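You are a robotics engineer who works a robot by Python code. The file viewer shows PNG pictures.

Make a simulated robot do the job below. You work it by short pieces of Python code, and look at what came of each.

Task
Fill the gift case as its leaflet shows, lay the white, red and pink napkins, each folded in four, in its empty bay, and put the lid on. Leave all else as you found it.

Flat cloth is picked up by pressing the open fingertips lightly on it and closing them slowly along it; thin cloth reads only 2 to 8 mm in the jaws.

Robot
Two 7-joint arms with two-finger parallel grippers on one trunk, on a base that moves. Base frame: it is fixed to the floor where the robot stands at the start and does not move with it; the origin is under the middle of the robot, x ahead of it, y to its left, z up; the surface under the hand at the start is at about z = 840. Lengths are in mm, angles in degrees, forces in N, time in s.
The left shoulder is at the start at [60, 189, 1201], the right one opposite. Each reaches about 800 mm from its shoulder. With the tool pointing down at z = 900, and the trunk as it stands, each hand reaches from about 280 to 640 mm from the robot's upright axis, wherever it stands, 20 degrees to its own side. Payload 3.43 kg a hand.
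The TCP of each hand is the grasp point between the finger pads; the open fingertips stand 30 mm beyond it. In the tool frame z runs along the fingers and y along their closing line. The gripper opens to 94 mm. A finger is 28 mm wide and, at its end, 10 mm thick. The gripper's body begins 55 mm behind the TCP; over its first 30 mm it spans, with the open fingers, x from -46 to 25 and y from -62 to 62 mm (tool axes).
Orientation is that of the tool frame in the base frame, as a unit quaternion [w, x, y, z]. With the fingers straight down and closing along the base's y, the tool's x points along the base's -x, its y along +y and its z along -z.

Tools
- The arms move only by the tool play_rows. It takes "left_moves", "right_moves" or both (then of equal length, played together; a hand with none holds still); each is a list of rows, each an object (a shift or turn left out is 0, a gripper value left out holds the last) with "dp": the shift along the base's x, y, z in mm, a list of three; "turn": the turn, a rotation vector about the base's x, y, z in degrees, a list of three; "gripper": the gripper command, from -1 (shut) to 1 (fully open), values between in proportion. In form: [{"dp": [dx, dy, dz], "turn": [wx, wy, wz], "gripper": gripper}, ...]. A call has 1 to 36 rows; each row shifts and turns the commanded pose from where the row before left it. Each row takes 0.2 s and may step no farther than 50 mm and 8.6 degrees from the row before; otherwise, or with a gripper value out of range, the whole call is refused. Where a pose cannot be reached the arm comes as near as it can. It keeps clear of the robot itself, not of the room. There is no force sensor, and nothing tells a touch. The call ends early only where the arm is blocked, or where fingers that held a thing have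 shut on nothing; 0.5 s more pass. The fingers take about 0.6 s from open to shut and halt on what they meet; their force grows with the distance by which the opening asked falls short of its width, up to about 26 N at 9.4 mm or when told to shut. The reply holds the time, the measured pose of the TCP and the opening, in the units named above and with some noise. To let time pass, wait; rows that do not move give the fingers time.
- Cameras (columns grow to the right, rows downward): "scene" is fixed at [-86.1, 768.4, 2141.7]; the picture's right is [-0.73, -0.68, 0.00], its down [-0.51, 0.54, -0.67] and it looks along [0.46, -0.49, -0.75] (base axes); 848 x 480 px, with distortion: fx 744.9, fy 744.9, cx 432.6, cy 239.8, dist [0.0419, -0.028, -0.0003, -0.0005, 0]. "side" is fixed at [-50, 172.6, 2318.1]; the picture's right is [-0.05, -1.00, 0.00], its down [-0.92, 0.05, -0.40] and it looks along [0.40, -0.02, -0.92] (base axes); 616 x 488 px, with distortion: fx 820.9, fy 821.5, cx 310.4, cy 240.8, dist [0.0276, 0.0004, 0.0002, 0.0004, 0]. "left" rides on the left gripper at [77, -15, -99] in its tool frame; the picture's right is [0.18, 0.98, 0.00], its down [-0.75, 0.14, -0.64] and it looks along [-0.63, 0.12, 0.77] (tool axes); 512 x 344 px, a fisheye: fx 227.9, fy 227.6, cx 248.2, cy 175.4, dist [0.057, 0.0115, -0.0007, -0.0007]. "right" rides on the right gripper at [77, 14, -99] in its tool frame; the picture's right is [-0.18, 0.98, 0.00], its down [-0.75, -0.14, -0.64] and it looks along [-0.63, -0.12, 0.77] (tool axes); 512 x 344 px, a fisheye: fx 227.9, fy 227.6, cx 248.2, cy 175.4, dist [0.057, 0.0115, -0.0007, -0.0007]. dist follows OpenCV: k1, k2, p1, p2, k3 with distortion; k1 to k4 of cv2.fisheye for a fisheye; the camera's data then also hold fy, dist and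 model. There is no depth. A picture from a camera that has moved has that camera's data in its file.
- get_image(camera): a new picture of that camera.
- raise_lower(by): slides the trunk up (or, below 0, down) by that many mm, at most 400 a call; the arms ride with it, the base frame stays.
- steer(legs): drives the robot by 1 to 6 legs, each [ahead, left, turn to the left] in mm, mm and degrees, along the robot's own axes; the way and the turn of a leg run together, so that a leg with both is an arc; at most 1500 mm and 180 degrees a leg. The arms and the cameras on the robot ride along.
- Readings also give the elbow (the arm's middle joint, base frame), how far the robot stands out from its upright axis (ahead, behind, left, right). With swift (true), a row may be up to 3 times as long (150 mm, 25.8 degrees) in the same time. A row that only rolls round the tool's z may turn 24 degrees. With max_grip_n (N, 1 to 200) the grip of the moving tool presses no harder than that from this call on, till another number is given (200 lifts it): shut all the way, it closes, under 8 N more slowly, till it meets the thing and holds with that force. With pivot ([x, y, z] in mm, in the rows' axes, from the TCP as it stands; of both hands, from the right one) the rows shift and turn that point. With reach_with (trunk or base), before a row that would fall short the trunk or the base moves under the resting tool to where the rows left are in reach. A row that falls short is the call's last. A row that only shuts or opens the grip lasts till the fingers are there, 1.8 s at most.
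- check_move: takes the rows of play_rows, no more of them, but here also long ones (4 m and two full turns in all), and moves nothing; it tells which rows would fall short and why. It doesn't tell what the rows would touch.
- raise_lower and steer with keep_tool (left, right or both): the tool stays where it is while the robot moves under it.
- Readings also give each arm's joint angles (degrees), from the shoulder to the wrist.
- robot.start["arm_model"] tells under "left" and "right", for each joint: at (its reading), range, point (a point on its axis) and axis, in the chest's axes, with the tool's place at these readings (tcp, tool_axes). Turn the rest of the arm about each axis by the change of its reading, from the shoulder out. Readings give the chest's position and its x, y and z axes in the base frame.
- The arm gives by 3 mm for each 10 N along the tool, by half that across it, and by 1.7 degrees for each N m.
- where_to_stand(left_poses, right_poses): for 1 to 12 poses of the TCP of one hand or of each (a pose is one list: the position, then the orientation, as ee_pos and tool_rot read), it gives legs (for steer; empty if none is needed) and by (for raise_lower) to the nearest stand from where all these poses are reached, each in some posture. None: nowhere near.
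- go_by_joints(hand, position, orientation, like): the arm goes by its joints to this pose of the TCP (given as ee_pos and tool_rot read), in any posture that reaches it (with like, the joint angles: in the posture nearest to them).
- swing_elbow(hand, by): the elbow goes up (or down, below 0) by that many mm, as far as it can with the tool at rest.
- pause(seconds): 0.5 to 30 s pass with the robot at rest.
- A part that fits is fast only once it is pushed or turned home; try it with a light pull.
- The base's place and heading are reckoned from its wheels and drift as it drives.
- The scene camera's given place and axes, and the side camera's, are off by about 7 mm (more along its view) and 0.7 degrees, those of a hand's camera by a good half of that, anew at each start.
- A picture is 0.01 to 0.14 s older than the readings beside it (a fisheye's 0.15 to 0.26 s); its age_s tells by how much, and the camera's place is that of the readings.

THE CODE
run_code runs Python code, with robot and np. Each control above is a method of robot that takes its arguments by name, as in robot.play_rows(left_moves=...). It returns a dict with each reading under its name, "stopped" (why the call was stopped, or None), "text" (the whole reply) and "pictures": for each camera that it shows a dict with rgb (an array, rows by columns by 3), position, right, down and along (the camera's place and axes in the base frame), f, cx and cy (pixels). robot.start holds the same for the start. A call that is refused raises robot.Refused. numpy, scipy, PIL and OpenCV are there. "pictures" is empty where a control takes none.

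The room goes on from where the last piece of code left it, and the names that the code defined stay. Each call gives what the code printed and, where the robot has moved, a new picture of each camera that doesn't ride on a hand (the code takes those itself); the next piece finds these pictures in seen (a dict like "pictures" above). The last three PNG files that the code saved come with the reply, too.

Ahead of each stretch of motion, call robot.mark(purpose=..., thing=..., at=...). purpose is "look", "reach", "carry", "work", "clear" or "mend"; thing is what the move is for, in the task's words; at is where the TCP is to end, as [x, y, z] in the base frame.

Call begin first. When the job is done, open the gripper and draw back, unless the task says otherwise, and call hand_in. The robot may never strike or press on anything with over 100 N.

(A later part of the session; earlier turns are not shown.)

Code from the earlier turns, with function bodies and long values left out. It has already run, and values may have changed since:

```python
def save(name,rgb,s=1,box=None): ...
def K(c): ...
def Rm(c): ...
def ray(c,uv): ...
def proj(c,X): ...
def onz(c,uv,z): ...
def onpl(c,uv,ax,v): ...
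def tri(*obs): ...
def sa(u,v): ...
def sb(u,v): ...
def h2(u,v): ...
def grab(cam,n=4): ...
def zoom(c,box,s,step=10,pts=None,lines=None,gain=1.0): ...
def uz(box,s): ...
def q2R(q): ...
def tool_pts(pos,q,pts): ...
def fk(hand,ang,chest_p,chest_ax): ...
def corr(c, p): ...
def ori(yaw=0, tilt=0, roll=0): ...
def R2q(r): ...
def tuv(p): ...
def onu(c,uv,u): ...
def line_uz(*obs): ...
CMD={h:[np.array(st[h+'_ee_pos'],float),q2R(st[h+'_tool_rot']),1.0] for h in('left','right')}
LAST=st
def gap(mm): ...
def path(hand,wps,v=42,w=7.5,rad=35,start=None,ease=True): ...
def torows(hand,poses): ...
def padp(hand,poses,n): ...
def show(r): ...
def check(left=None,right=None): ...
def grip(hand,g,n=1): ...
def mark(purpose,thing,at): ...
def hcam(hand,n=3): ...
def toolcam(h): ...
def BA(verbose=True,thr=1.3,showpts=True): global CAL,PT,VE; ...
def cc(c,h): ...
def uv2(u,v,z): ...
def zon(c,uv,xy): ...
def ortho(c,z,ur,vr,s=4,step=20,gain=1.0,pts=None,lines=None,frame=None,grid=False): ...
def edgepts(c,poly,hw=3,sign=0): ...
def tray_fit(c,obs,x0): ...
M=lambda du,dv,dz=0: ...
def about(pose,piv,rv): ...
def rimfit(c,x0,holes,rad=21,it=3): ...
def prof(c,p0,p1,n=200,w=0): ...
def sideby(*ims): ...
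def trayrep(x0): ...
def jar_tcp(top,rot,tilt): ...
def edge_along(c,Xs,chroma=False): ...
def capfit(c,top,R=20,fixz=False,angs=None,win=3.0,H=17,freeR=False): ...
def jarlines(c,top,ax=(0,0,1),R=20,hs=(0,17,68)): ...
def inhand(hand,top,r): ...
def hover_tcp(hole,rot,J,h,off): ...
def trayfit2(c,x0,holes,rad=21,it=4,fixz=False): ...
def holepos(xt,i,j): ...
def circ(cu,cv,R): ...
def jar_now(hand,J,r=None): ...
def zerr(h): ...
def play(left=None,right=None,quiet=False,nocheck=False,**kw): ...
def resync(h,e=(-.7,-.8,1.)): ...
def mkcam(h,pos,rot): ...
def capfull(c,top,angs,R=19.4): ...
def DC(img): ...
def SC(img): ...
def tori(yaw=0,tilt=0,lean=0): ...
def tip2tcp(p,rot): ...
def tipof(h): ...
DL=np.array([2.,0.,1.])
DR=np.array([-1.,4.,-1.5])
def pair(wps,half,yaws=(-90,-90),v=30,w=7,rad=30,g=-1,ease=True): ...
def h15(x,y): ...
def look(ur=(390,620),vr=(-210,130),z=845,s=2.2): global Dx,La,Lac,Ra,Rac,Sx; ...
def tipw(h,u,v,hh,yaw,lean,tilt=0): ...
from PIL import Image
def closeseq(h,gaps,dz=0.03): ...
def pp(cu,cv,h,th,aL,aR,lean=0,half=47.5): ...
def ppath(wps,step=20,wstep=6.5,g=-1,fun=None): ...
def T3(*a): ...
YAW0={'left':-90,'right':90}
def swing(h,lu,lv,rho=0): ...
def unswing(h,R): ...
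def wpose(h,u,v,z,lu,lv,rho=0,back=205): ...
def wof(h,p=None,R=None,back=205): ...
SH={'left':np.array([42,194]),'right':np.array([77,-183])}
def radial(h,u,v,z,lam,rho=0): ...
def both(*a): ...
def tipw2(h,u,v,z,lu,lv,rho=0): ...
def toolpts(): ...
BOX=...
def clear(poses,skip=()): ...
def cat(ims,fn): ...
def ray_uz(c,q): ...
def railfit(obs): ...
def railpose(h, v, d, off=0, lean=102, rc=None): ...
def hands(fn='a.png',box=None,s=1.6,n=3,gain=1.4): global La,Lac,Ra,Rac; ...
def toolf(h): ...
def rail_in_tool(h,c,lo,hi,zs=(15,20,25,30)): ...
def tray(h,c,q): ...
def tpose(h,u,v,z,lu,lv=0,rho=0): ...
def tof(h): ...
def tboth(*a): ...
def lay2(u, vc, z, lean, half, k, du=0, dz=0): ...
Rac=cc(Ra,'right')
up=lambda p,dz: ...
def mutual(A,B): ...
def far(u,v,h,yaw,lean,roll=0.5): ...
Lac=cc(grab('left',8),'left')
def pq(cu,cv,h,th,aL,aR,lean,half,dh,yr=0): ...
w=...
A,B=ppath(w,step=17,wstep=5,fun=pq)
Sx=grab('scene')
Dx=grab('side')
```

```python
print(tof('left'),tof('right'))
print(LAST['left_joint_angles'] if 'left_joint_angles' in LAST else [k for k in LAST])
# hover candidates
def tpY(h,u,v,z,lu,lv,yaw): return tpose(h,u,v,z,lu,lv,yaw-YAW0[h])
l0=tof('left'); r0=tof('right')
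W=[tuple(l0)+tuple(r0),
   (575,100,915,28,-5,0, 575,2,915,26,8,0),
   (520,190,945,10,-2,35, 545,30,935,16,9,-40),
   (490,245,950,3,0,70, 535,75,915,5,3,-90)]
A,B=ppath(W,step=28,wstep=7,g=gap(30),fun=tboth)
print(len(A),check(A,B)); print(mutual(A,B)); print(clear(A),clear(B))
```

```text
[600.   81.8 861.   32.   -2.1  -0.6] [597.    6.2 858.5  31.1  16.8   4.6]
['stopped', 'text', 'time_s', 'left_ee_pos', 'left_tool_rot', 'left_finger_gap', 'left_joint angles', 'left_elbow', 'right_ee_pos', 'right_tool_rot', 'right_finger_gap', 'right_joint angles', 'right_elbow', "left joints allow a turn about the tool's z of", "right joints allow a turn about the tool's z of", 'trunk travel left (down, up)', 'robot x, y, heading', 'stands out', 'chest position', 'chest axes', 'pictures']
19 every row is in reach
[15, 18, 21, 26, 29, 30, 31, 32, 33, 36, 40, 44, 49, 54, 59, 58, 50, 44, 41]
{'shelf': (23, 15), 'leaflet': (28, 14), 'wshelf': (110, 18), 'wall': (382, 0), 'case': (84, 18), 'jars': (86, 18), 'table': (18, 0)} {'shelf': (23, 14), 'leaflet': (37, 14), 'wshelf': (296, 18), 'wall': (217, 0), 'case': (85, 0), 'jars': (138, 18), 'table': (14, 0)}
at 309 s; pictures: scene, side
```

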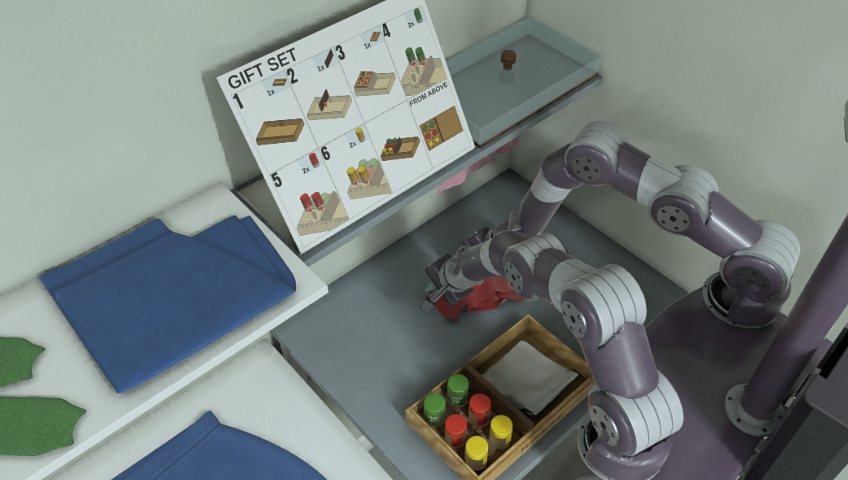

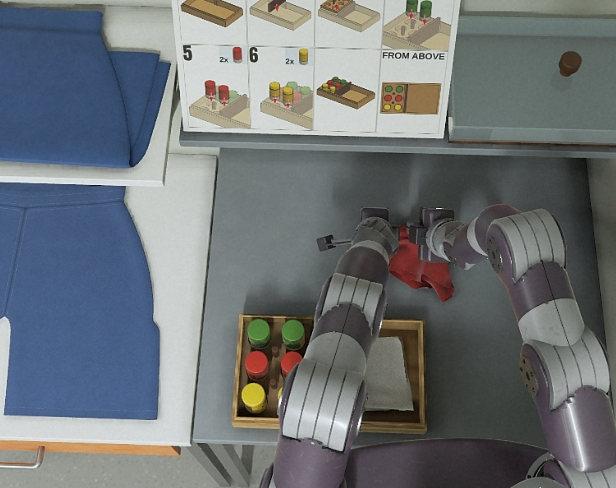

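```python
W=[tuple(l0)+tuple(r0),
   (575,100,912,30,-5,0, 575,2,912,28,10,0),
   (520,195,935,14,-2,35, 545,25,925,19,11,-40),
   (485,250,935,4,0,70, 520,70,912,7,4,-90)]
A,B=ppath(W,step=28,wstep=7,g=gap(28),fun=tboth)
A=[(CMD['left'][0],CMD['left'][1],gap(28))]*3+A; B=[(CMD['right'][0],CMD['right'][1],gap(28))]*3+B
print(check(A,B)); print(mutual(A,B)); print(clear(A),clear(B))
mark('mend','red napkin',B[-1][0])
r=play(A,B,max_grip_n=200)
print(LAST['left_joint angles'],LAST['right_joint angles'])
hands('a.png')
Sx=grab('scene');Dx=grab('side')
cat([ortho(Rac,843,(420,680),(-120,180),2.6,20,gain=1.3),ortho(Lac,843,(420,680),(-120,180),2.6,20,gain=1.3)],'b.png')
```

```text
right hand would fall short: row 17, 18, 19, 20, 21 (row 17: joint 3, 5 at its end (1 is at the shoulder); short by 4.0 mm and 3.0 degrees; the last pose is in reach with the trunk moved by -200.0 mm; with reach_with the robot looks for a place from which the rows are in reach)
[14, 14, 14, 16, 19, 24, 29, 33, 36, 39, 42, 45, 47, 50, 53, 57, 60, 64, 68, 66, 59, 56]
{'shelf': (38, 20), 'leaflet': (46, 20), 'wshelf': (109, 21), 'wall': (380, 2), 'case': (70, 21), 'jars': (76, 21), 'table': (9, 2)} {'shelf': (39, 19), 'leaflet': (53, 19), 'wshelf': (307, 21), 'wall': (215, 0), 'case': (81, 0), 'jars': (133, 21), 'table': (4, 2)}
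Traceback (most recent call last):
  File "code152", line 10, in <module>
    r=play(A,B,max_grip_n=200)
  File "code51", line 7, in play
    if 'every row' not in t: raise RuntimeError(t)
                             ^^^^^^^^^^^^^^^^^^^^^
RuntimeError: right hand would fall short: row 17, 18, 19, 20, 21 (row 17: joint 3, 5 at its end (1 is at the shoulder); short by 4.0 mm and 3.0 degrees; the last pose is in reach with the trunk moved by -200.0 mm; with reach_with the robot looks for a place from which the rows are in reach)
at 309 s; pictures: scene, side
```

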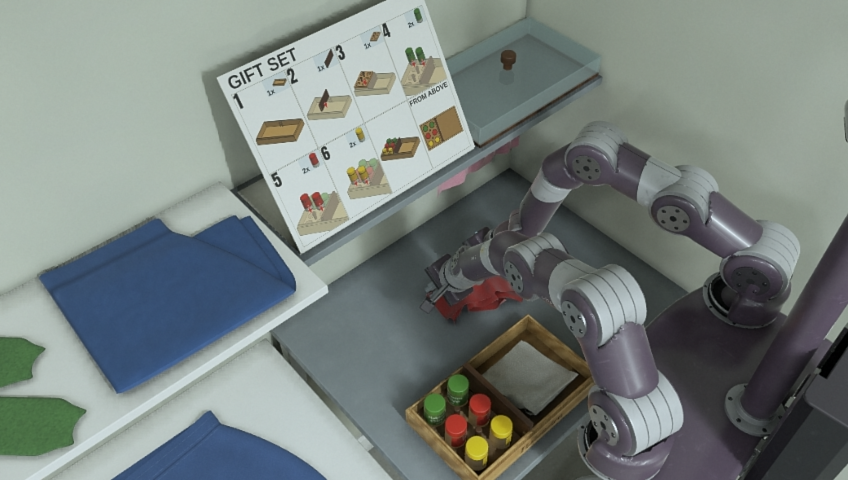

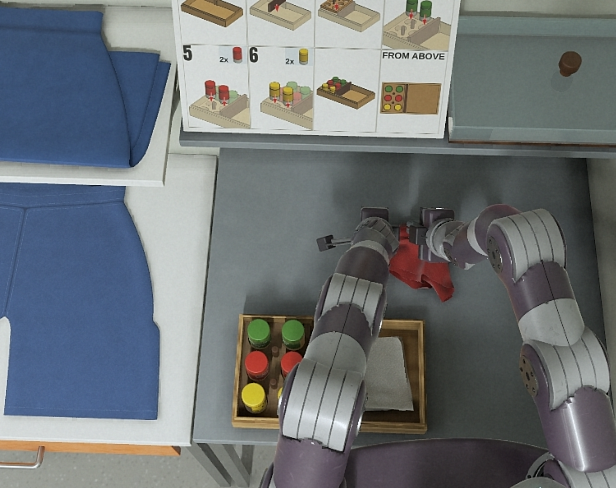

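```python
import types
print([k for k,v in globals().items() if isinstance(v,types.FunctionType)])
print(tuv(np.array(LAST['right_elbow'])),wof('right'),tuv(np.array(LAST['left_elbow'])),wof('left'))
for az in (20,26,32,38,44):
    c,s=np.cos(np.radians(az)),np.sin(np.radians(az))
    W=[tuple(l0)+tuple(r0),
       (575,100,912,30,-5,0, 575,2,912,30*c,30*s,0),
       (520,195,935,14,-2,35, 545,25,925,20*c,20*s,-40),
       (485,250,935,4,0,70, 520,70,912,7*c,7*s,-90)]
    A,B=ppath(W,step=28,wstep=7,g=gap(28),fun=tboth)
    print(az,check(None,B)[:160])
```

```text
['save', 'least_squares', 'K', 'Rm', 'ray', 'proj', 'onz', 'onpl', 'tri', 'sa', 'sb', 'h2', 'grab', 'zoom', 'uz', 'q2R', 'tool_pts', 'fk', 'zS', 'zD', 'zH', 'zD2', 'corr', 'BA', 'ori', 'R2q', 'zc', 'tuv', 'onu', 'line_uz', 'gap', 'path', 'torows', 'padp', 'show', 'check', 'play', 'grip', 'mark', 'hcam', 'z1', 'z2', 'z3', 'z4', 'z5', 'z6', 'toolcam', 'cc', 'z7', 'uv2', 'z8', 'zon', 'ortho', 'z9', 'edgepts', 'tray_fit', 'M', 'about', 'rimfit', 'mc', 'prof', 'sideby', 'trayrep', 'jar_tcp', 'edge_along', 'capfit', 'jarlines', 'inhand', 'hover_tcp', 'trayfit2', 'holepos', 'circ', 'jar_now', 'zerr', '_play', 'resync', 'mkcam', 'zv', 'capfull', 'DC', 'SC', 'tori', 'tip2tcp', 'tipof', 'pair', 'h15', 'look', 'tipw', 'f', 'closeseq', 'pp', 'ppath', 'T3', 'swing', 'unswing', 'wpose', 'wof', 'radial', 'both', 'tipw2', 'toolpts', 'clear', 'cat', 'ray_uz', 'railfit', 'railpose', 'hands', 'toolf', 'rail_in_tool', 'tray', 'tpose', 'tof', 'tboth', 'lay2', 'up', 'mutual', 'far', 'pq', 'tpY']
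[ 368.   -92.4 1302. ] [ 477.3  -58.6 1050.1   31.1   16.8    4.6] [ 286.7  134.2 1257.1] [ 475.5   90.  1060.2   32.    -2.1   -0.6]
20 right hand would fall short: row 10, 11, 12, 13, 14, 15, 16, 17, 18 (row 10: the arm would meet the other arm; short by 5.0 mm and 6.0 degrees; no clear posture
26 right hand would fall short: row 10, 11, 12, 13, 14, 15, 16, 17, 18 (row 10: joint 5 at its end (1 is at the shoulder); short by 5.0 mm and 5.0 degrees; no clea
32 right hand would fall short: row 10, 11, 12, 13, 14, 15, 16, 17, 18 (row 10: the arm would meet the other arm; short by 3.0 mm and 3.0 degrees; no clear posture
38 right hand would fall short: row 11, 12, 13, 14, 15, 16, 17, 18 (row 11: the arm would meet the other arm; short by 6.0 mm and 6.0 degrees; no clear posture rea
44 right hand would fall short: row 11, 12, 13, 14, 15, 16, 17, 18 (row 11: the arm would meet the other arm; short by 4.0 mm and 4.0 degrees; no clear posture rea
at 309 s; pictures: scene, side
```

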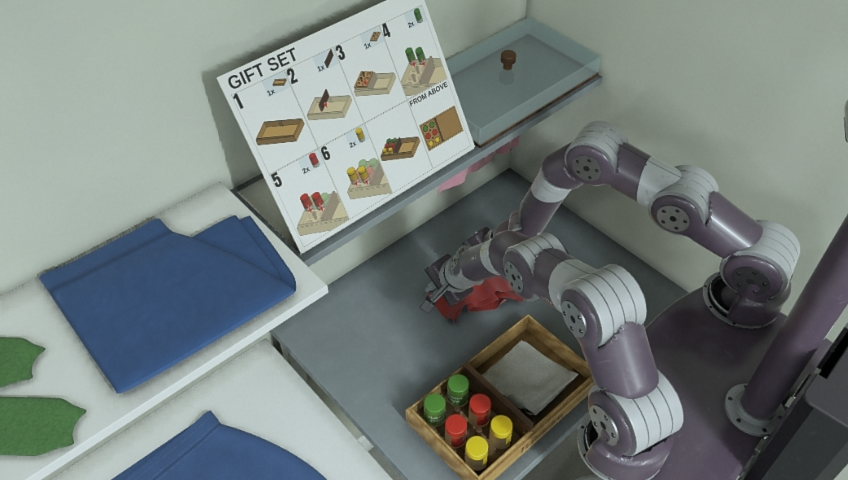

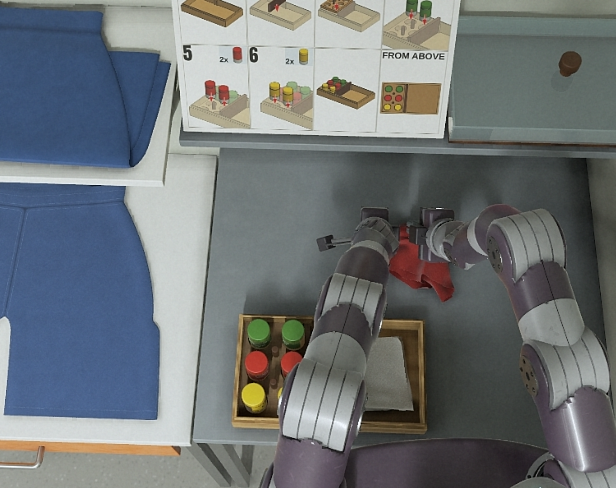

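```python
wl=wof('left'); wr=wof('right')
for lam1,lam2 in ((33,14),(35,18),(30,10)):
    W=[tuple(wl)+tuple(wr),
       (458,120,1112,30,-5,0)+radial('right',458,-52,1110,lam1,0),
       (462,205,1160,14,-2,35)+radial('right',480,-15,1140,lam2,-40),
       (468,250,1170,4,0,70)+radial('right',490,52,1145,8,-90)]
    A,B=ppath(W,step=28,wstep=7,g=gap(28),fun=both)
    print(lam1,lam2,len(A),check(A,B)[:200]); print(mutual(A,B)); print(clear(A),clear(B))
    print([np.round(tuv(b[0]+b[1].apply([0,0,30]))).tolist() for b in B[::2]])
```

```text
33 14 19 every row is in reach
[18, 27, 37, 44, 49, 53, 54, 56, 57, 58, 59, 61, 62, 65, 67, 70, 69, 61, 58]
{'shelf': (39, 18), 'leaflet': (46, 18), 'wshelf': (109, 18), 'wall': (383, 0), 'case': (70, 17), 'jars': (76, 18), 'table': (17, 0)} {'shelf': (40, 17), 'leaflet': (55, 18), 'wshelf': (308, 18), 'wall': (209, 2), 'case': (83, 0), 'jars': (134, 18), 'table': (13, 0)}
[[594.0, 3.0, 868.0], [579.0, -10.0, 912.0], [573.0, -11.0, 919.0], [556.0, -7.0, 916.0], [539.0, 1.0, 913.0], [530.0, 11.0, 912.0], [525.0, 24.0, 912.0], [521.0, 39.0, 912.0], [519.0, 56.0, 912.0], [518.0, 68.0, 912.0]]
35 18 19 every row is in reach
[17, 26, 35, 43, 48, 51, 53, 55, 56, 58, 60, 62, 64, 66, 69, 71, 68, 61, 58]
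{'shelf': (39, 18), 'leaflet': (46, 18), 'wshelf': (109, 17), 'wall': (382, 0), 'case': (70, 17), 'jars': (76, 18), 'table': (17, 0)} {'shelf': (40, 16), 'leaflet': (54, 16), 'wshelf': (308, 18), 'wall': (210, 2), 'case': (84, 0), 'jars': (134, 18), 'table': (14, 0)}
[[595.0, 3.0, 869.0], [586.0, -8.0, 916.0], [581.0, -7.0, 924.0], [568.0, -1.0, 922.0], [554.0, 8.0, 918.0], [543.0, 17.0, 916.0], [535.0, 28.0, 914.0], [527.0, 42.0, 913.0], [521.0, 57.0, 913.0], [518.0, 68.0, 912.0]]
30 10 19 every row is in reach
[18, 29, 40, 47, 53, 56, 58, 59, 60, 60, 60, 60, 62, 64, 66, 69, 69, 61, 58]
{'shelf': (39, 18), 'leaflet': (46, 18), 'wshelf': (109, 18), 'wall': (383, 0), 'case': (70, 17), 'jars': (76, 18), 'table': (17, 0)} {'shelf': (40, 17), 'leaflet': (55, 18), 'wshelf': (308, 18), 'wall': (208, 2), 'case': (83, 0), 'jars': (134, 18), 'table': (13, 0)}
[[592.0, 3.0, 867.0], [570.0, -14.0, 906.0], [555.0, -16.0, 910.0], [536.0, -13.0, 909.0], [521.0, -6.0, 908.0], [517.0, 6.0, 909.0], [517.0, 20.0, 910.0], [518.0, 37.0, 912.0], [518.0, 56.0, 912.0], [518.0, 68.0, 912.0]]
at 309 s; pictures: scene, side
```

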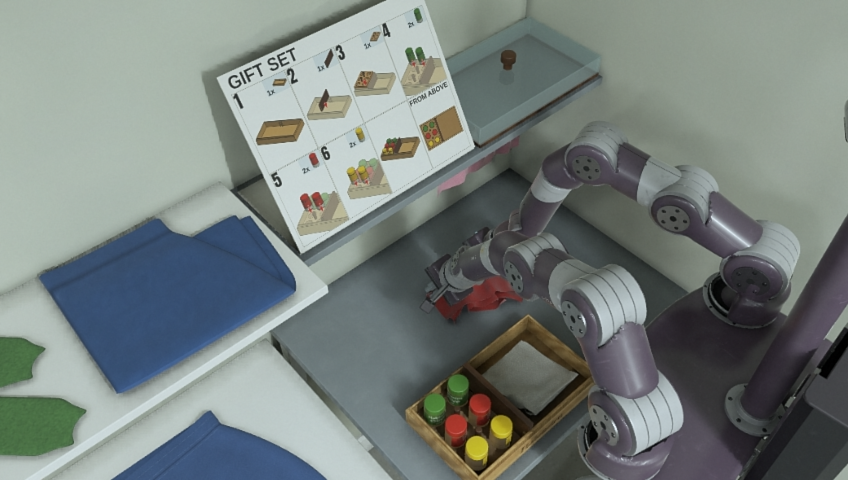

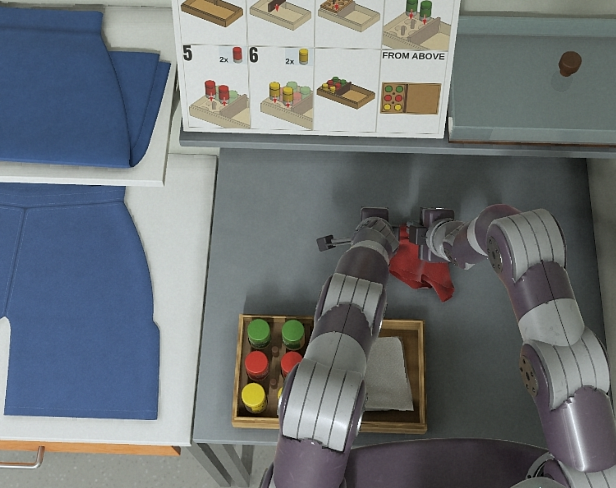

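```python
W=[tuple(wl)+tuple(wr),
   (460,112,1112,33,-4,0)+radial('right',458,-52,1110,35,0),
   (462,205,1160,14,-2,35)+radial('right',480,-15,1140,18,-40),
   (468,250,1170,4,0,70)+radial('right',490,52,1145,8,-90)]
A,B=ppath(W,step=28,wstep=7,g=gap(28),fun=both)
A=[(CMD['left'][0],CMD['left'][1],gap(28))]*2+A; B=[(CMD['right'][0],CMD['right'][1],gap(28))]*2+B
mark('mend','red napkin',B[-1][0])
r=play(A,B,max_grip_n=200)
print(LAST['left_joint angles'],LAST['right_joint angles'])
hands('a.png')
Sx=grab('scene');Dx=grab('side')
cat([ortho(Rac,843,(420,680),(-120,180),2.6,20,gain=1.3),ortho(Lac,843,(420,680),(-120,180),2.6,20,gain=1.3)],'b.png')
```

```text
left [502.1 203.8 968.5] err [-1.2 -0.6  3. ] [-0.2 -0.2 -0.4] gap 27.5 J [2.2, 28.3, 40.8, 74.5, 1.5, 32.0, -29.1] elb [296.2, 198.2, 1371.9]
right [519.7  18.  944.2] err [ 1.  -0.3  2.2] [-0.3 -0.1 -0.1] gap 27.8 J [-24.4, 62.8, -10.3, 92.2, -0.7, 27.3, 30.4] elb [322.9, -69.9, 1350.0]
t 316.1 chest [2.5, 0.9, 1207.2] stopped None
[2.2, 28.3, 40.8, 74.5, 1.5, 32.0, -29.1] [-24.4, 62.8, -10.3, 92.2, -0.7, 27.3, 30.4]
at 316 s; pictures: scene, side, a.png, b.png
```

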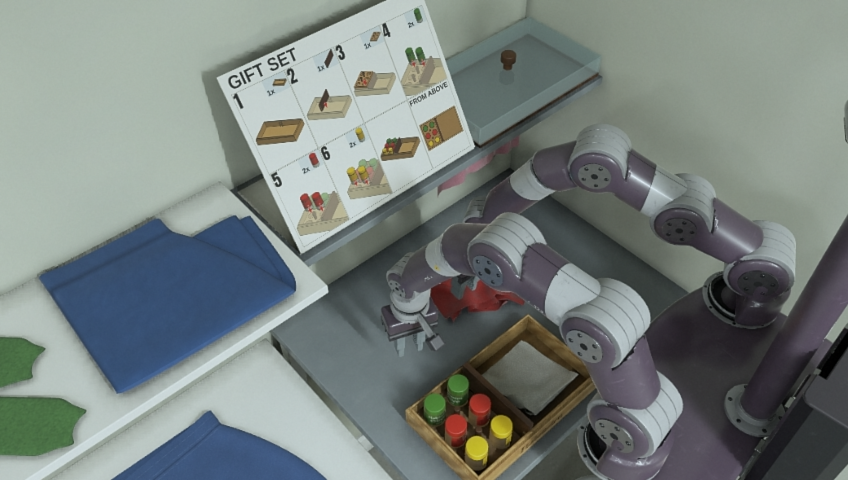

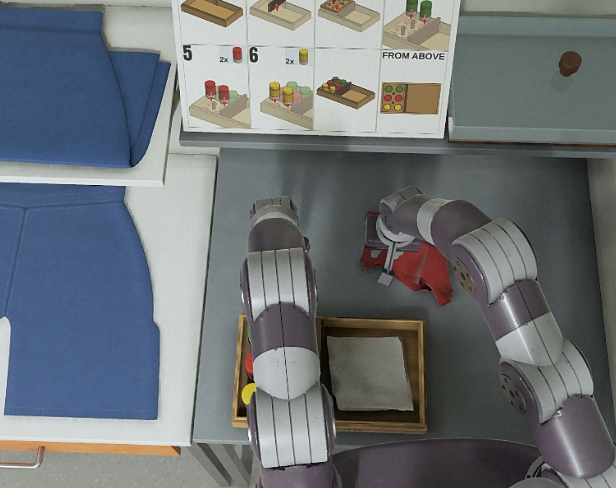

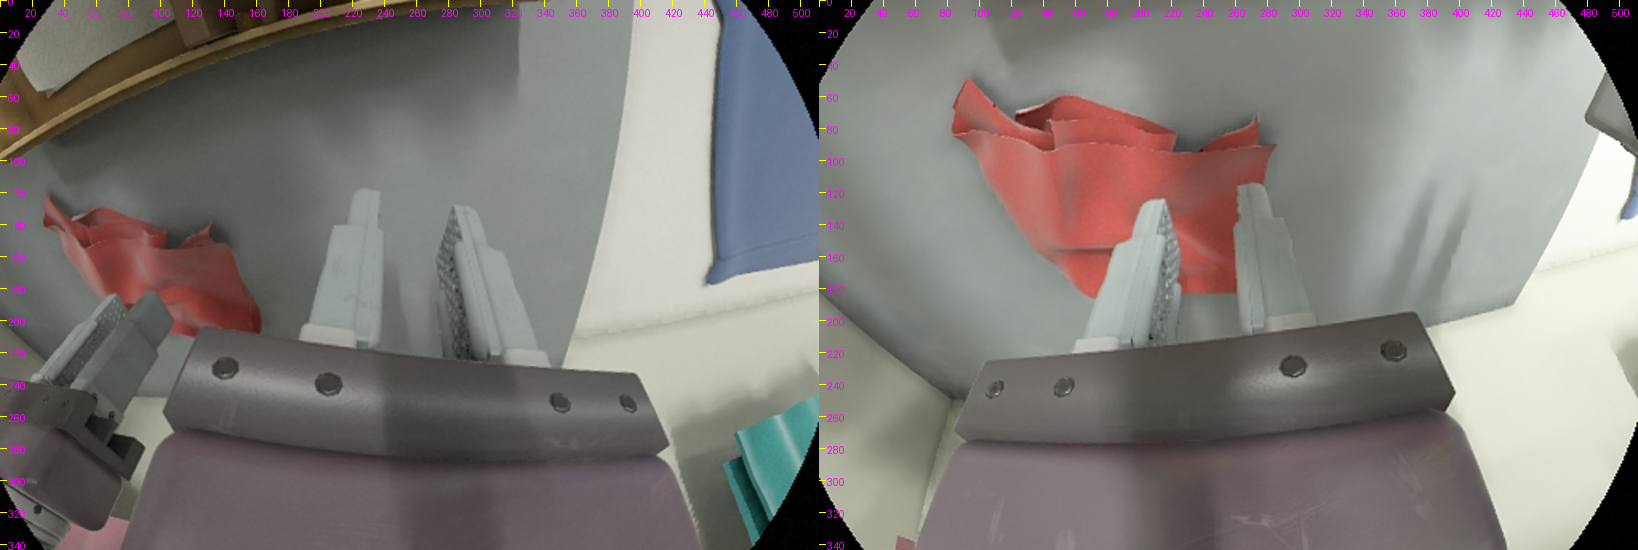

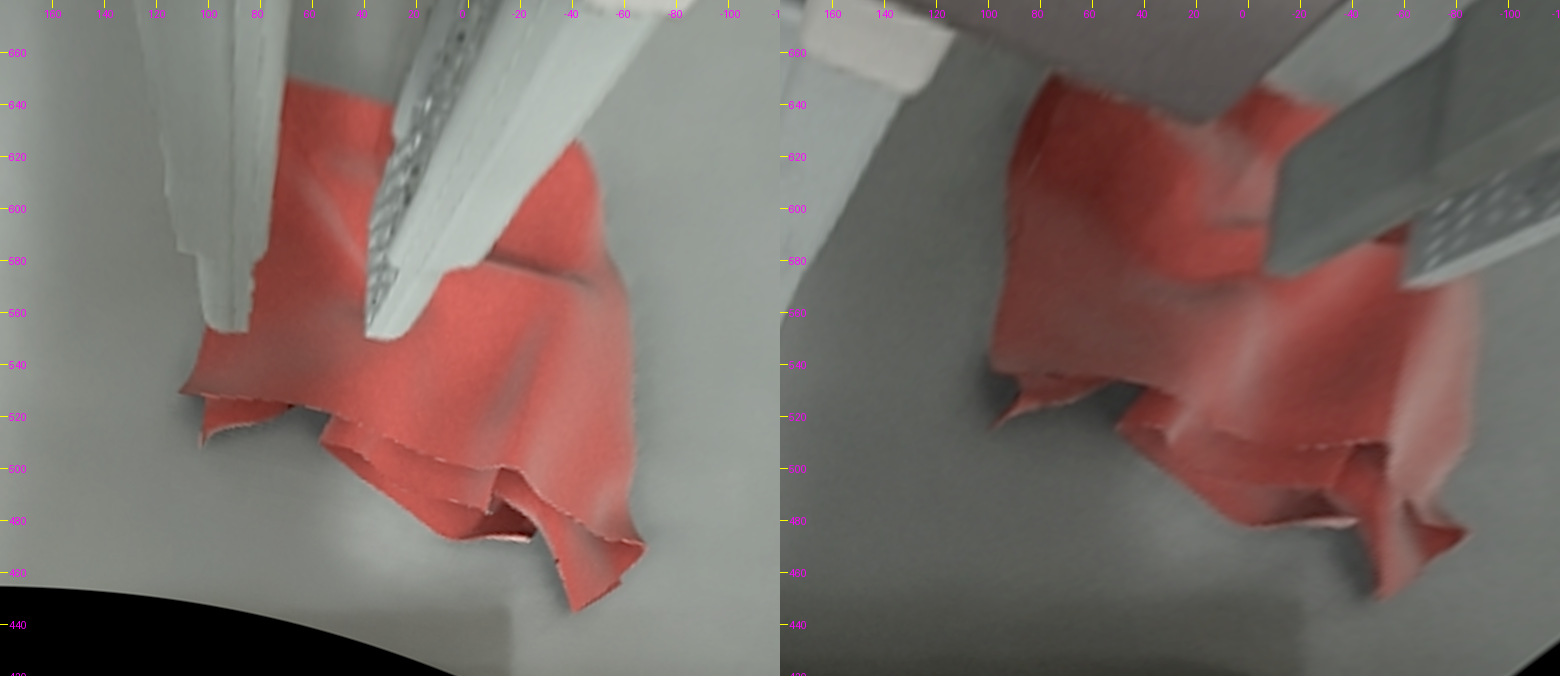

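```python
cat([zoom(Lac,(20,110,170,220),5.5,10,gain=1.5),zoom(Rac,(160,40,310,150),5.5,10,gain=1.1)],'a.png')
cat([zoom(SC(Sx),(420,265,530,330),7,10,gain=1.4),zoom(DC(Dx),(350,225,460,310),7,10,gain=1.4)],'b.png')
```

```text
at 316 s; pictures: a.png, b.png
```

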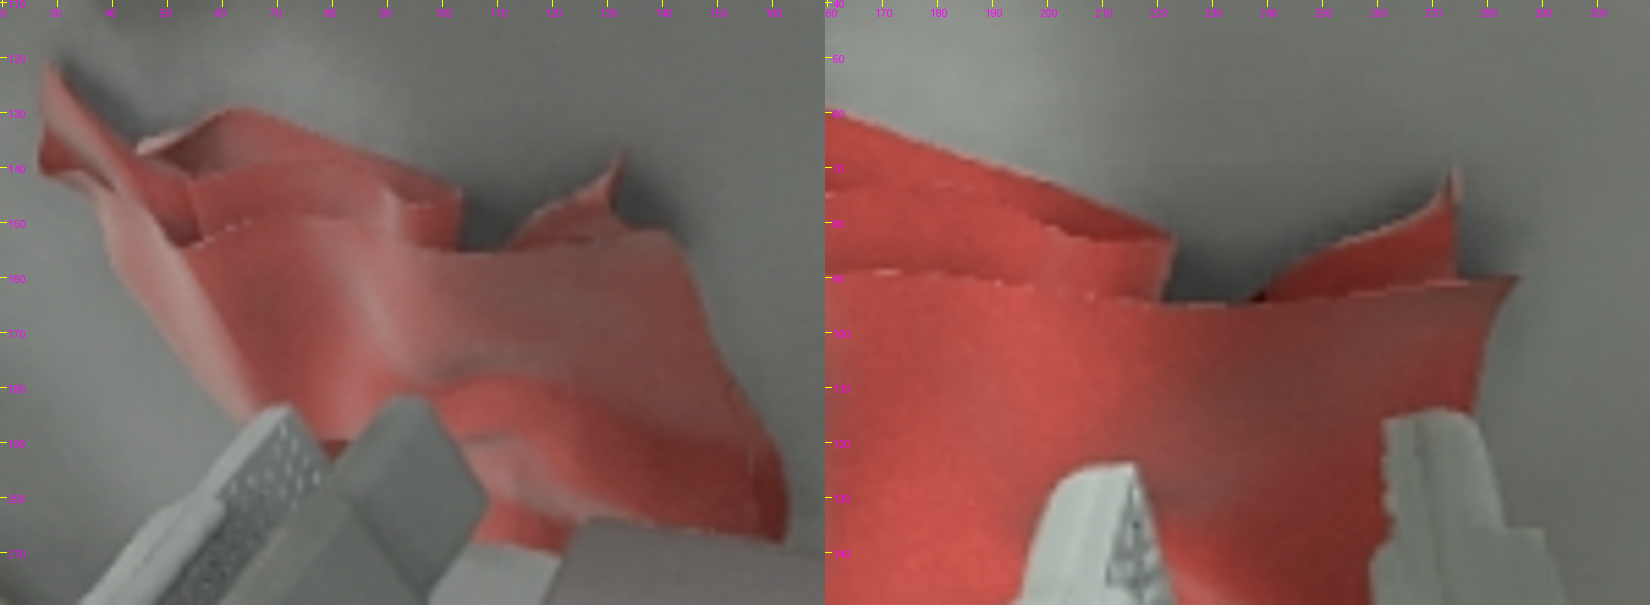

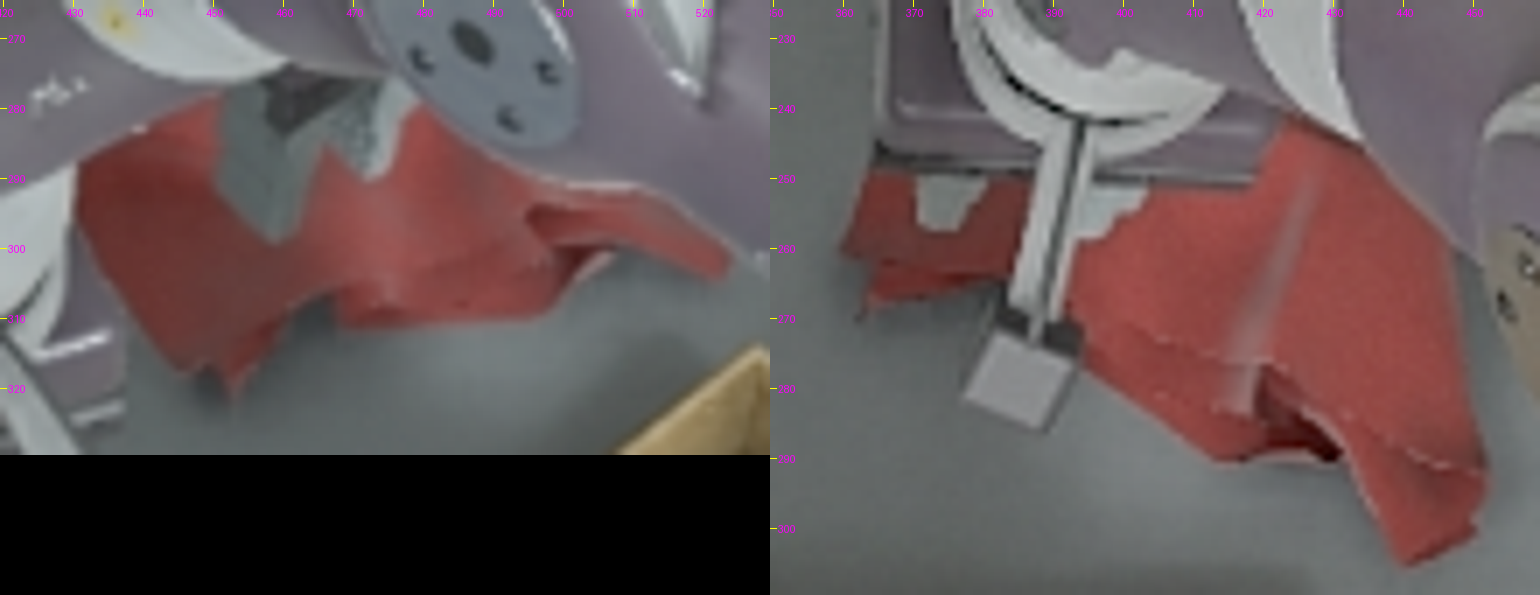

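```python
for nm,obs in dict(A=[(Lac,(141.5,151.5)),(Rac,(285.8,89.7))],B=[(Lac,(133,137)),(Rac,(274,70))],
                   A4=[(Lac,(141.5,151.5)),(Rac,(285.8,89.7)),(SC(Sx),(446,318.5)),(DC(Dx),(359.5,260.5))],
                   B4=[(Lac,(133,137)),(Rac,(274,70)),(SC(Sx),(452.7,321.5)),(DC(Dx),(362,270))],
                   P=[(Lac,(104,144)),(Rac,(223,82))],Q=[(Lac,(29,121)),(Rac,(93,49))],
                   F=[(Lac,(162,208)),(SC(Sx),(430.5,289))]).items():
    X,e=tri(*obs); print(nm,np.round(tuv(X),1),np.round(e,1))
```

```text
A [525.5 109.8 856.4] [3.2 3.2]
B [508.9 102.9 848. ] [3. 3.]
A4 [526.5 108.7 854.5] [3.4 3.3 1.4 2.2]
B4 [510.2 102.3 848.6] [1.9 4.4 2.5 0.8]
P [509.2  58.3 849. ] [2.3 2.3]
Q [445.3 -33.6 854.4] [1.2 1.2]
F [585.9 111.2 896. ] [9.4 9.4]
at 316 s; pictures: none, as the robot has not moved
```

```python
p1,R1=tipw('right',538,97,40,0,2); p2,R2=tipw('right',539,97,4.5,0,2)
B=path('right',[(p1,R1,gap(30)),(p2,R2,gap(30))],v=20,w=5,rad=15)
print(len(B),check(None,B),clear(B),mutual([CMD['left']],B))
mark('reach','red napkin corner',p2)
r=play(None,B)
hands('a.png')
cat([zoom(Lac,(60,110,210,220),5.5,10,gain=1.5),zoom(Rac,(170,70,320,180),5.5,10,gain=1.2)],'b.png')
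```

```text
6 every row is in reach {'shelf': (44, 0), 'leaflet': (59, 0), 'wshelf': (271, 3), 'wall': (346, 0), 'case': (69, 5), 'jars': (77, 5), 'table': (3, 5)} [49, 35, 20, 25, 34, 35]
left [502.5 204.2 968.3] err [-0.8 -0.2  2.8] [-0.2 -0.2 -0.4] gap 27.5 J [2.3, 28.4, 40.8, 74.4, 1.5, 32.0, -29.2] elb [296.0, 198.0, 1371.0]
right [545.1  51.2 874.7] err [1.1 0.2 1.7] [-0.  -0.2 -0.1] gap 30.7 J [-26.8, 82.3, -12.3, 65.8, -1.8, 42.3, 33.5] elb [343.9, -44.9, 1251.0]
t 317.8 chest [2.7, 1.1, 1207.2] stopped None
at 318 s; pictures: scene, side, a.png, b.png
```

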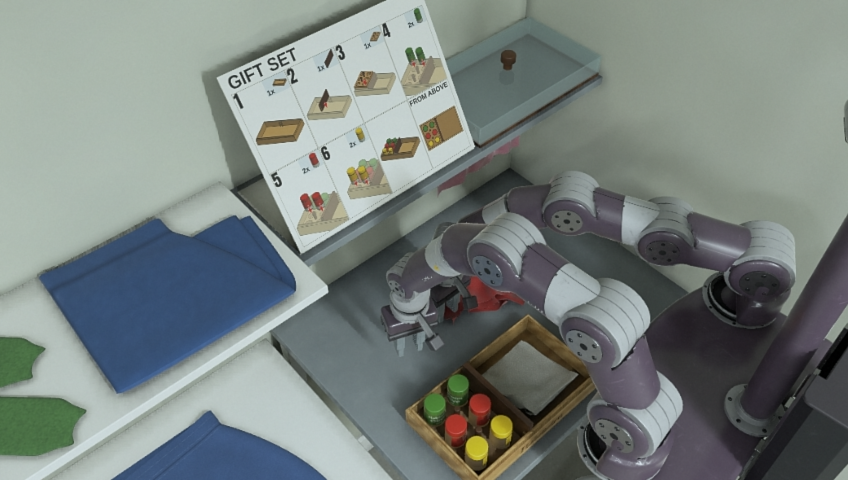

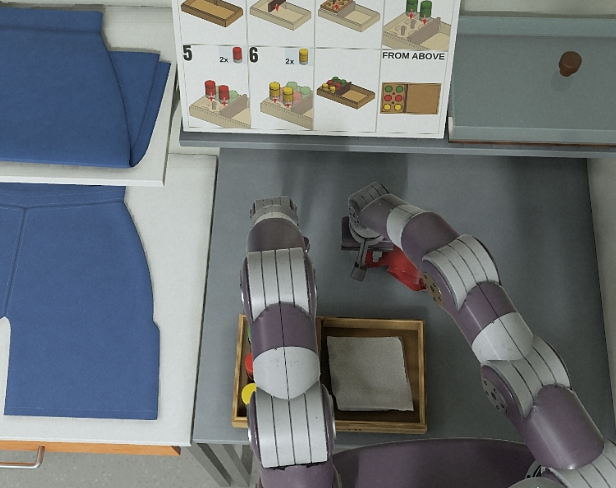

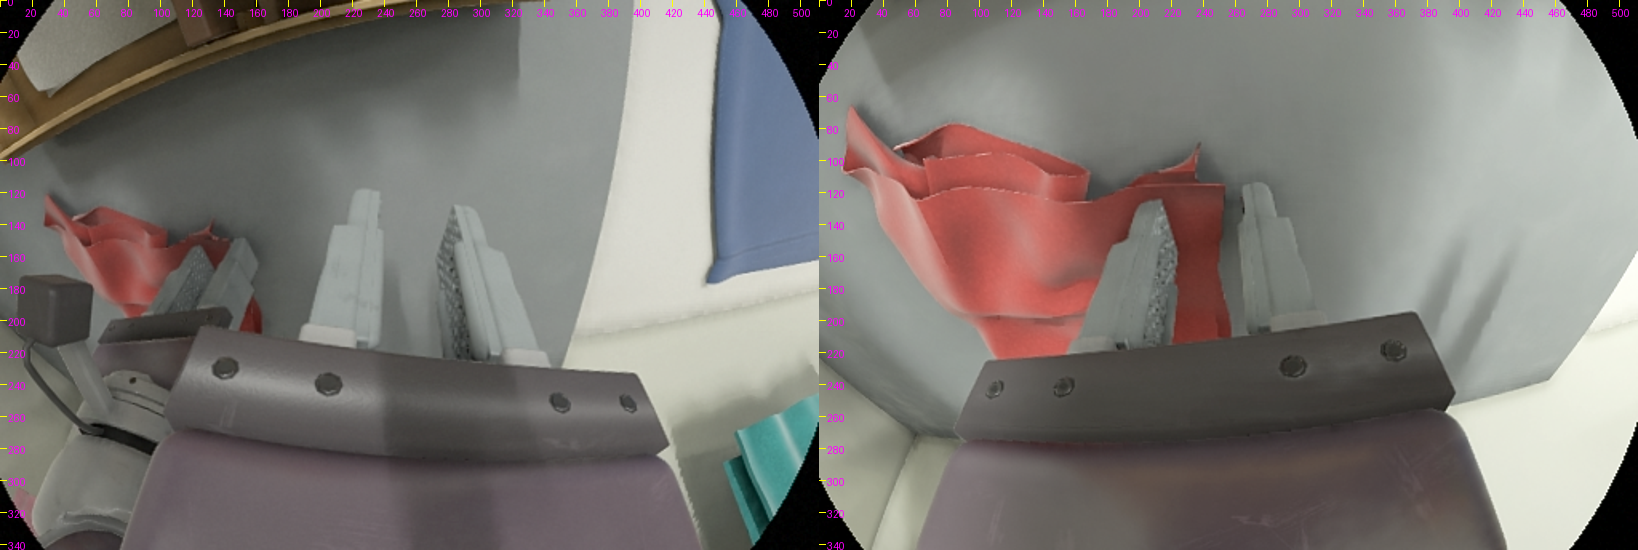

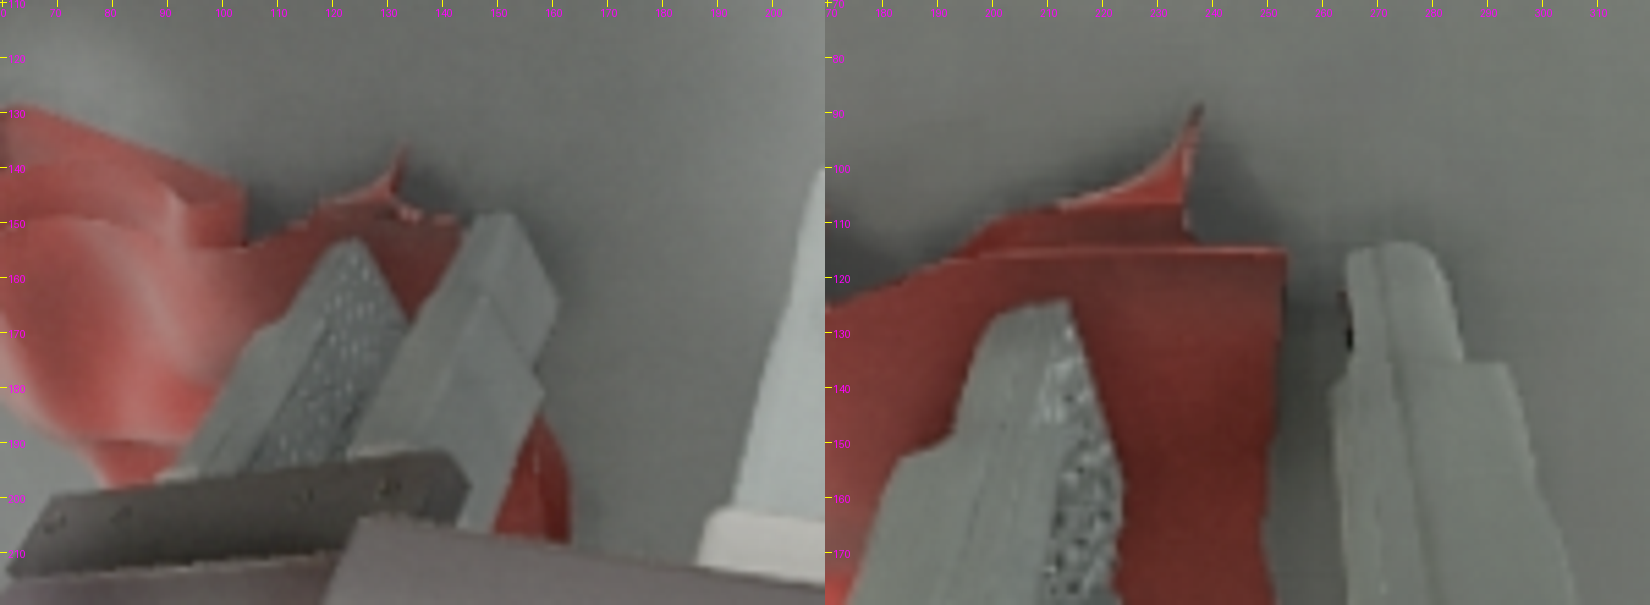

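```python
for z in (843,848,853,858): print(z,np.round(tuv(onz(Rac,(253.5,115.5),z)),1),np.round(tuv(onz(Rac,(265,115),z)),1),np.round(tuv(onz(Rac,(214,124),z)),1))
mark('reach','red napkin corner',CMD['right'][0])
p,R,_=CMD['right']
B=[(p+np.array([0,0,-0.5]),R,gap(24)),(p+np.array([0,0,-0.8]),R,gap(17)),(p+np.array([0,0,-0.9]),R,gap(11))]
r=play(None,B,max_grip_n=25)
hands('a.png')
cat([zoom(Lac,(60,110,210,220),5.5,10,gain=1.5),zoom(Rac,(170,70,320,180),5.5,10,gain=1.2)],'b.png')
```

```text
843 [525.6 111.3 843. ] [526.6 118.3 843. ] [526.7  85.6 843. ]
848 [523.1 111.6 848. ] [524.  118.4 848. ] [524.   86.9 848. ]
853 [520.5 111.9 853. ] [521.4 118.4 853. ] [521.4  88.3 853. ]
858 [517.9 112.3 858. ] [518.7 118.5 858. ] [518.8  89.6 858. ]
left [502.5 204.1 968.2] err [-0.8 -0.3  2.7] [-0.2 -0.2 -0.4] gap 27.5 J [2.2, 28.4, 40.8, 74.4, 1.5, 32.0, -29.2] elb [296.0, 198.0, 1371.0]
right [545.6  50.9 874.4] err [ 1.6 -0.1  2.3] [-0.2  0.1 -0.1] gap 10.9 J [-26.8, 82.6, -12.4, 65.2, -1.8, 42.9, 33.5] elb [343.9, -44.9, 1249.2]
t 319.1 chest [2.7, 1.1, 1207.2] stopped None
at 319 s; pictures: scene, side, a.png, b.png
```

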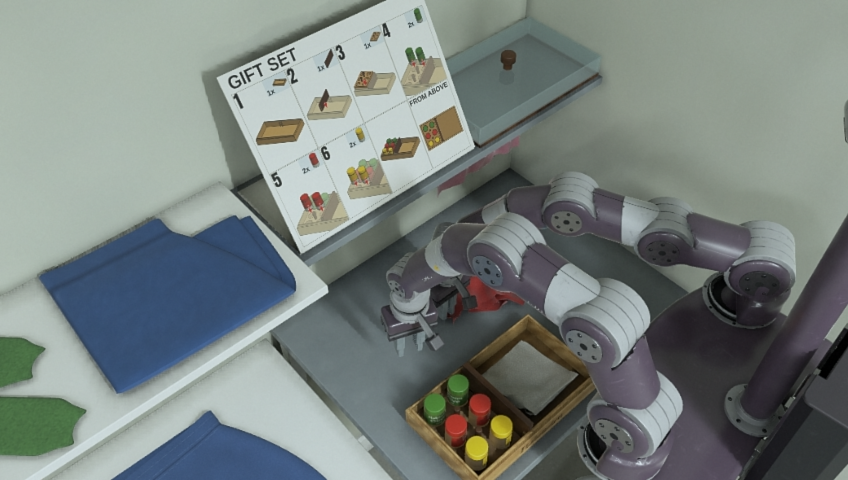

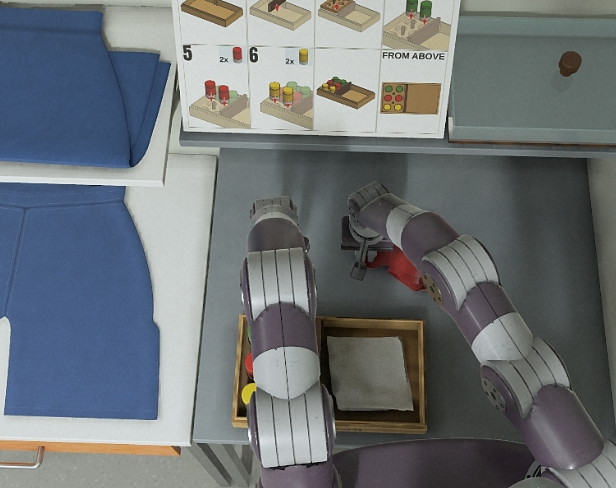

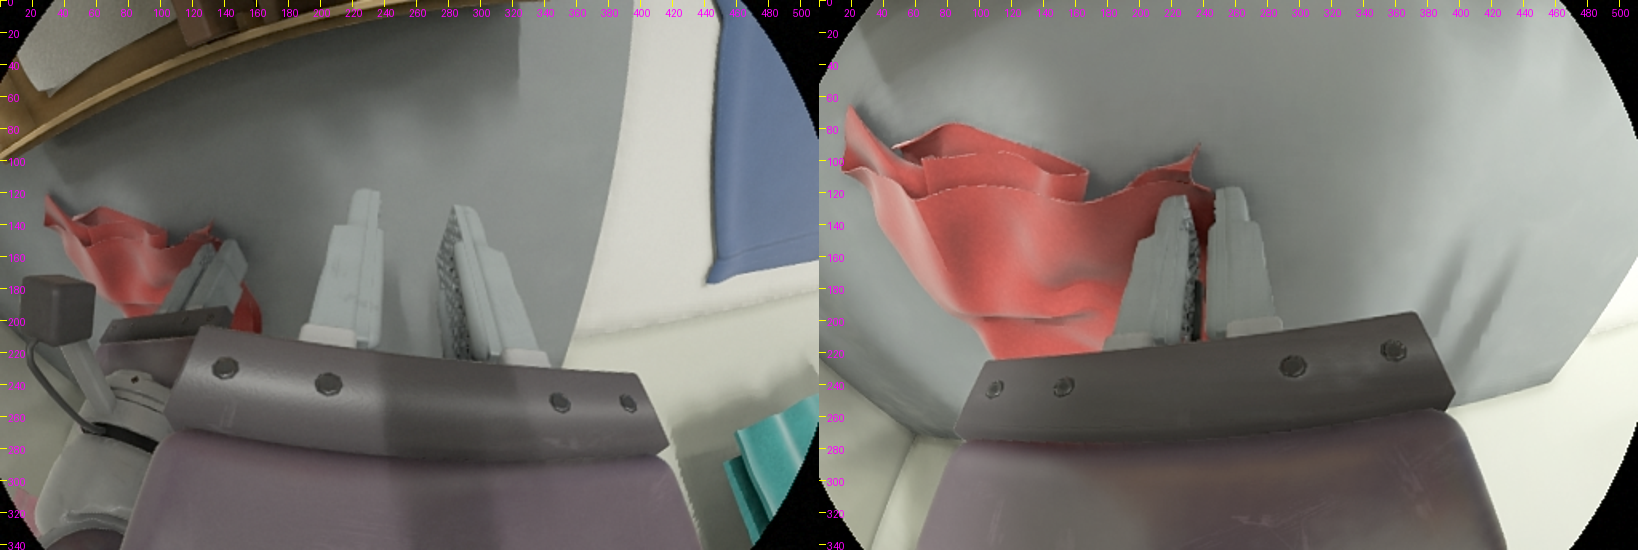

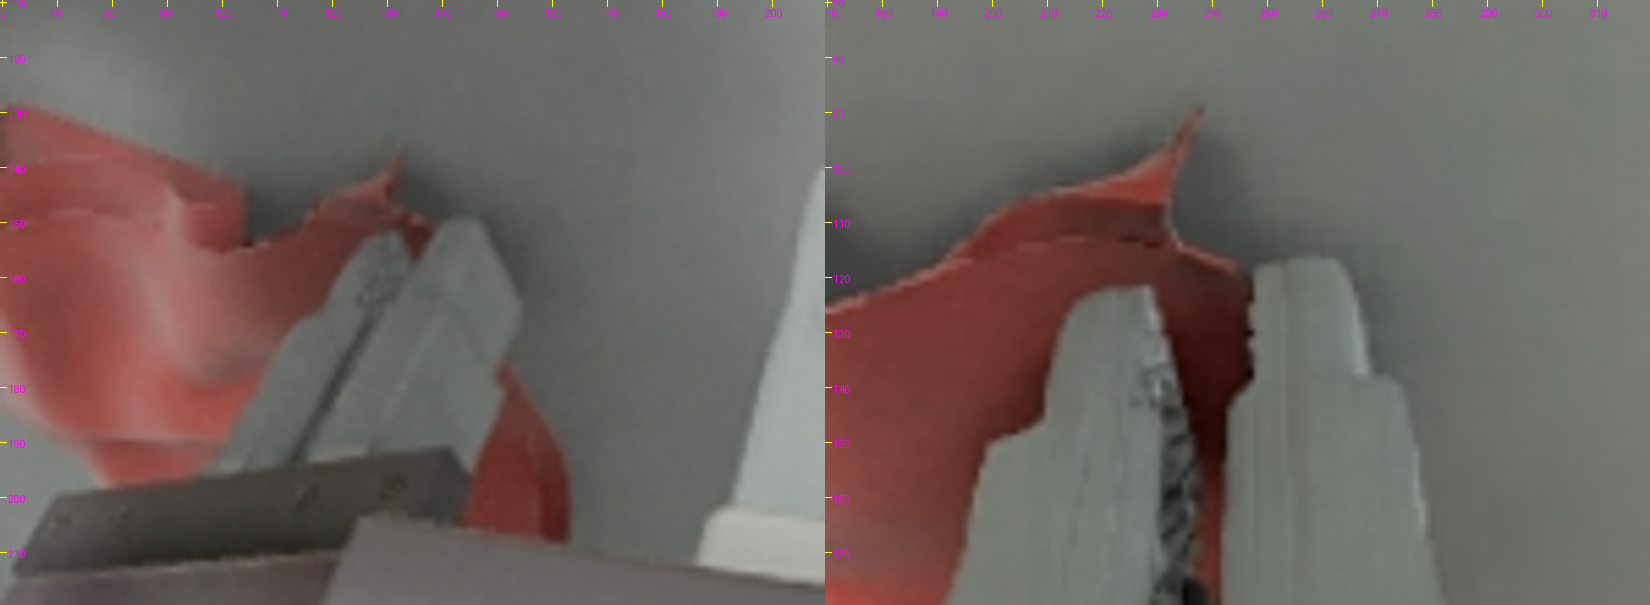

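```python
p,R,_=CMD['right']
B=[(p+np.array([0,0,0.5]),R,gap(36)),(p+np.array([0,0,0.4]),R,gap(36)),(p+np.array([0,0,0.3]),R,gap(36)),(p+np.array([0,0,-2]),R,gap(36)),(p+np.array([0,0,-3.6]),R,gap(36))]
mark('reach','red napkin corner',B[-1][0])
r=play(None,B,max_grip_n=25)
print(CMD['right'][0],zerr('right'))
hands('a.png')
cat([zoom(Lac,(60,110,210,220),5.5,10,gain=1.5),zoom(Rac,(170,70,320,180),5.5,10,gain=1.2)],'b.png')
```

```text
left [502.3 204.1 968.3] err [-1.  -0.3  2.8] [-0.2 -0.2 -0.4] gap 27.5 J [2.2, 28.4, 40.8, 74.4, 1.5, 32.0, -29.2] elb [296.0, 198.0, 1371.0]
right [544.8  50.9 870.5] err [ 0.8 -0.1  2. ] [-0.1 -0.1 -0.1] gap 35.8 J [-26.8, 82.9, -12.2, 65.1, -1.8, 42.3, 33.5] elb [345.2, -45.0, 1246.9]
t 320.8 chest [2.5, 1.1, 1207.2] stopped None
[544.   51.  868.5] 2.0182751894270723
at 321 s; pictures: scene, side, a.png, b.png
```

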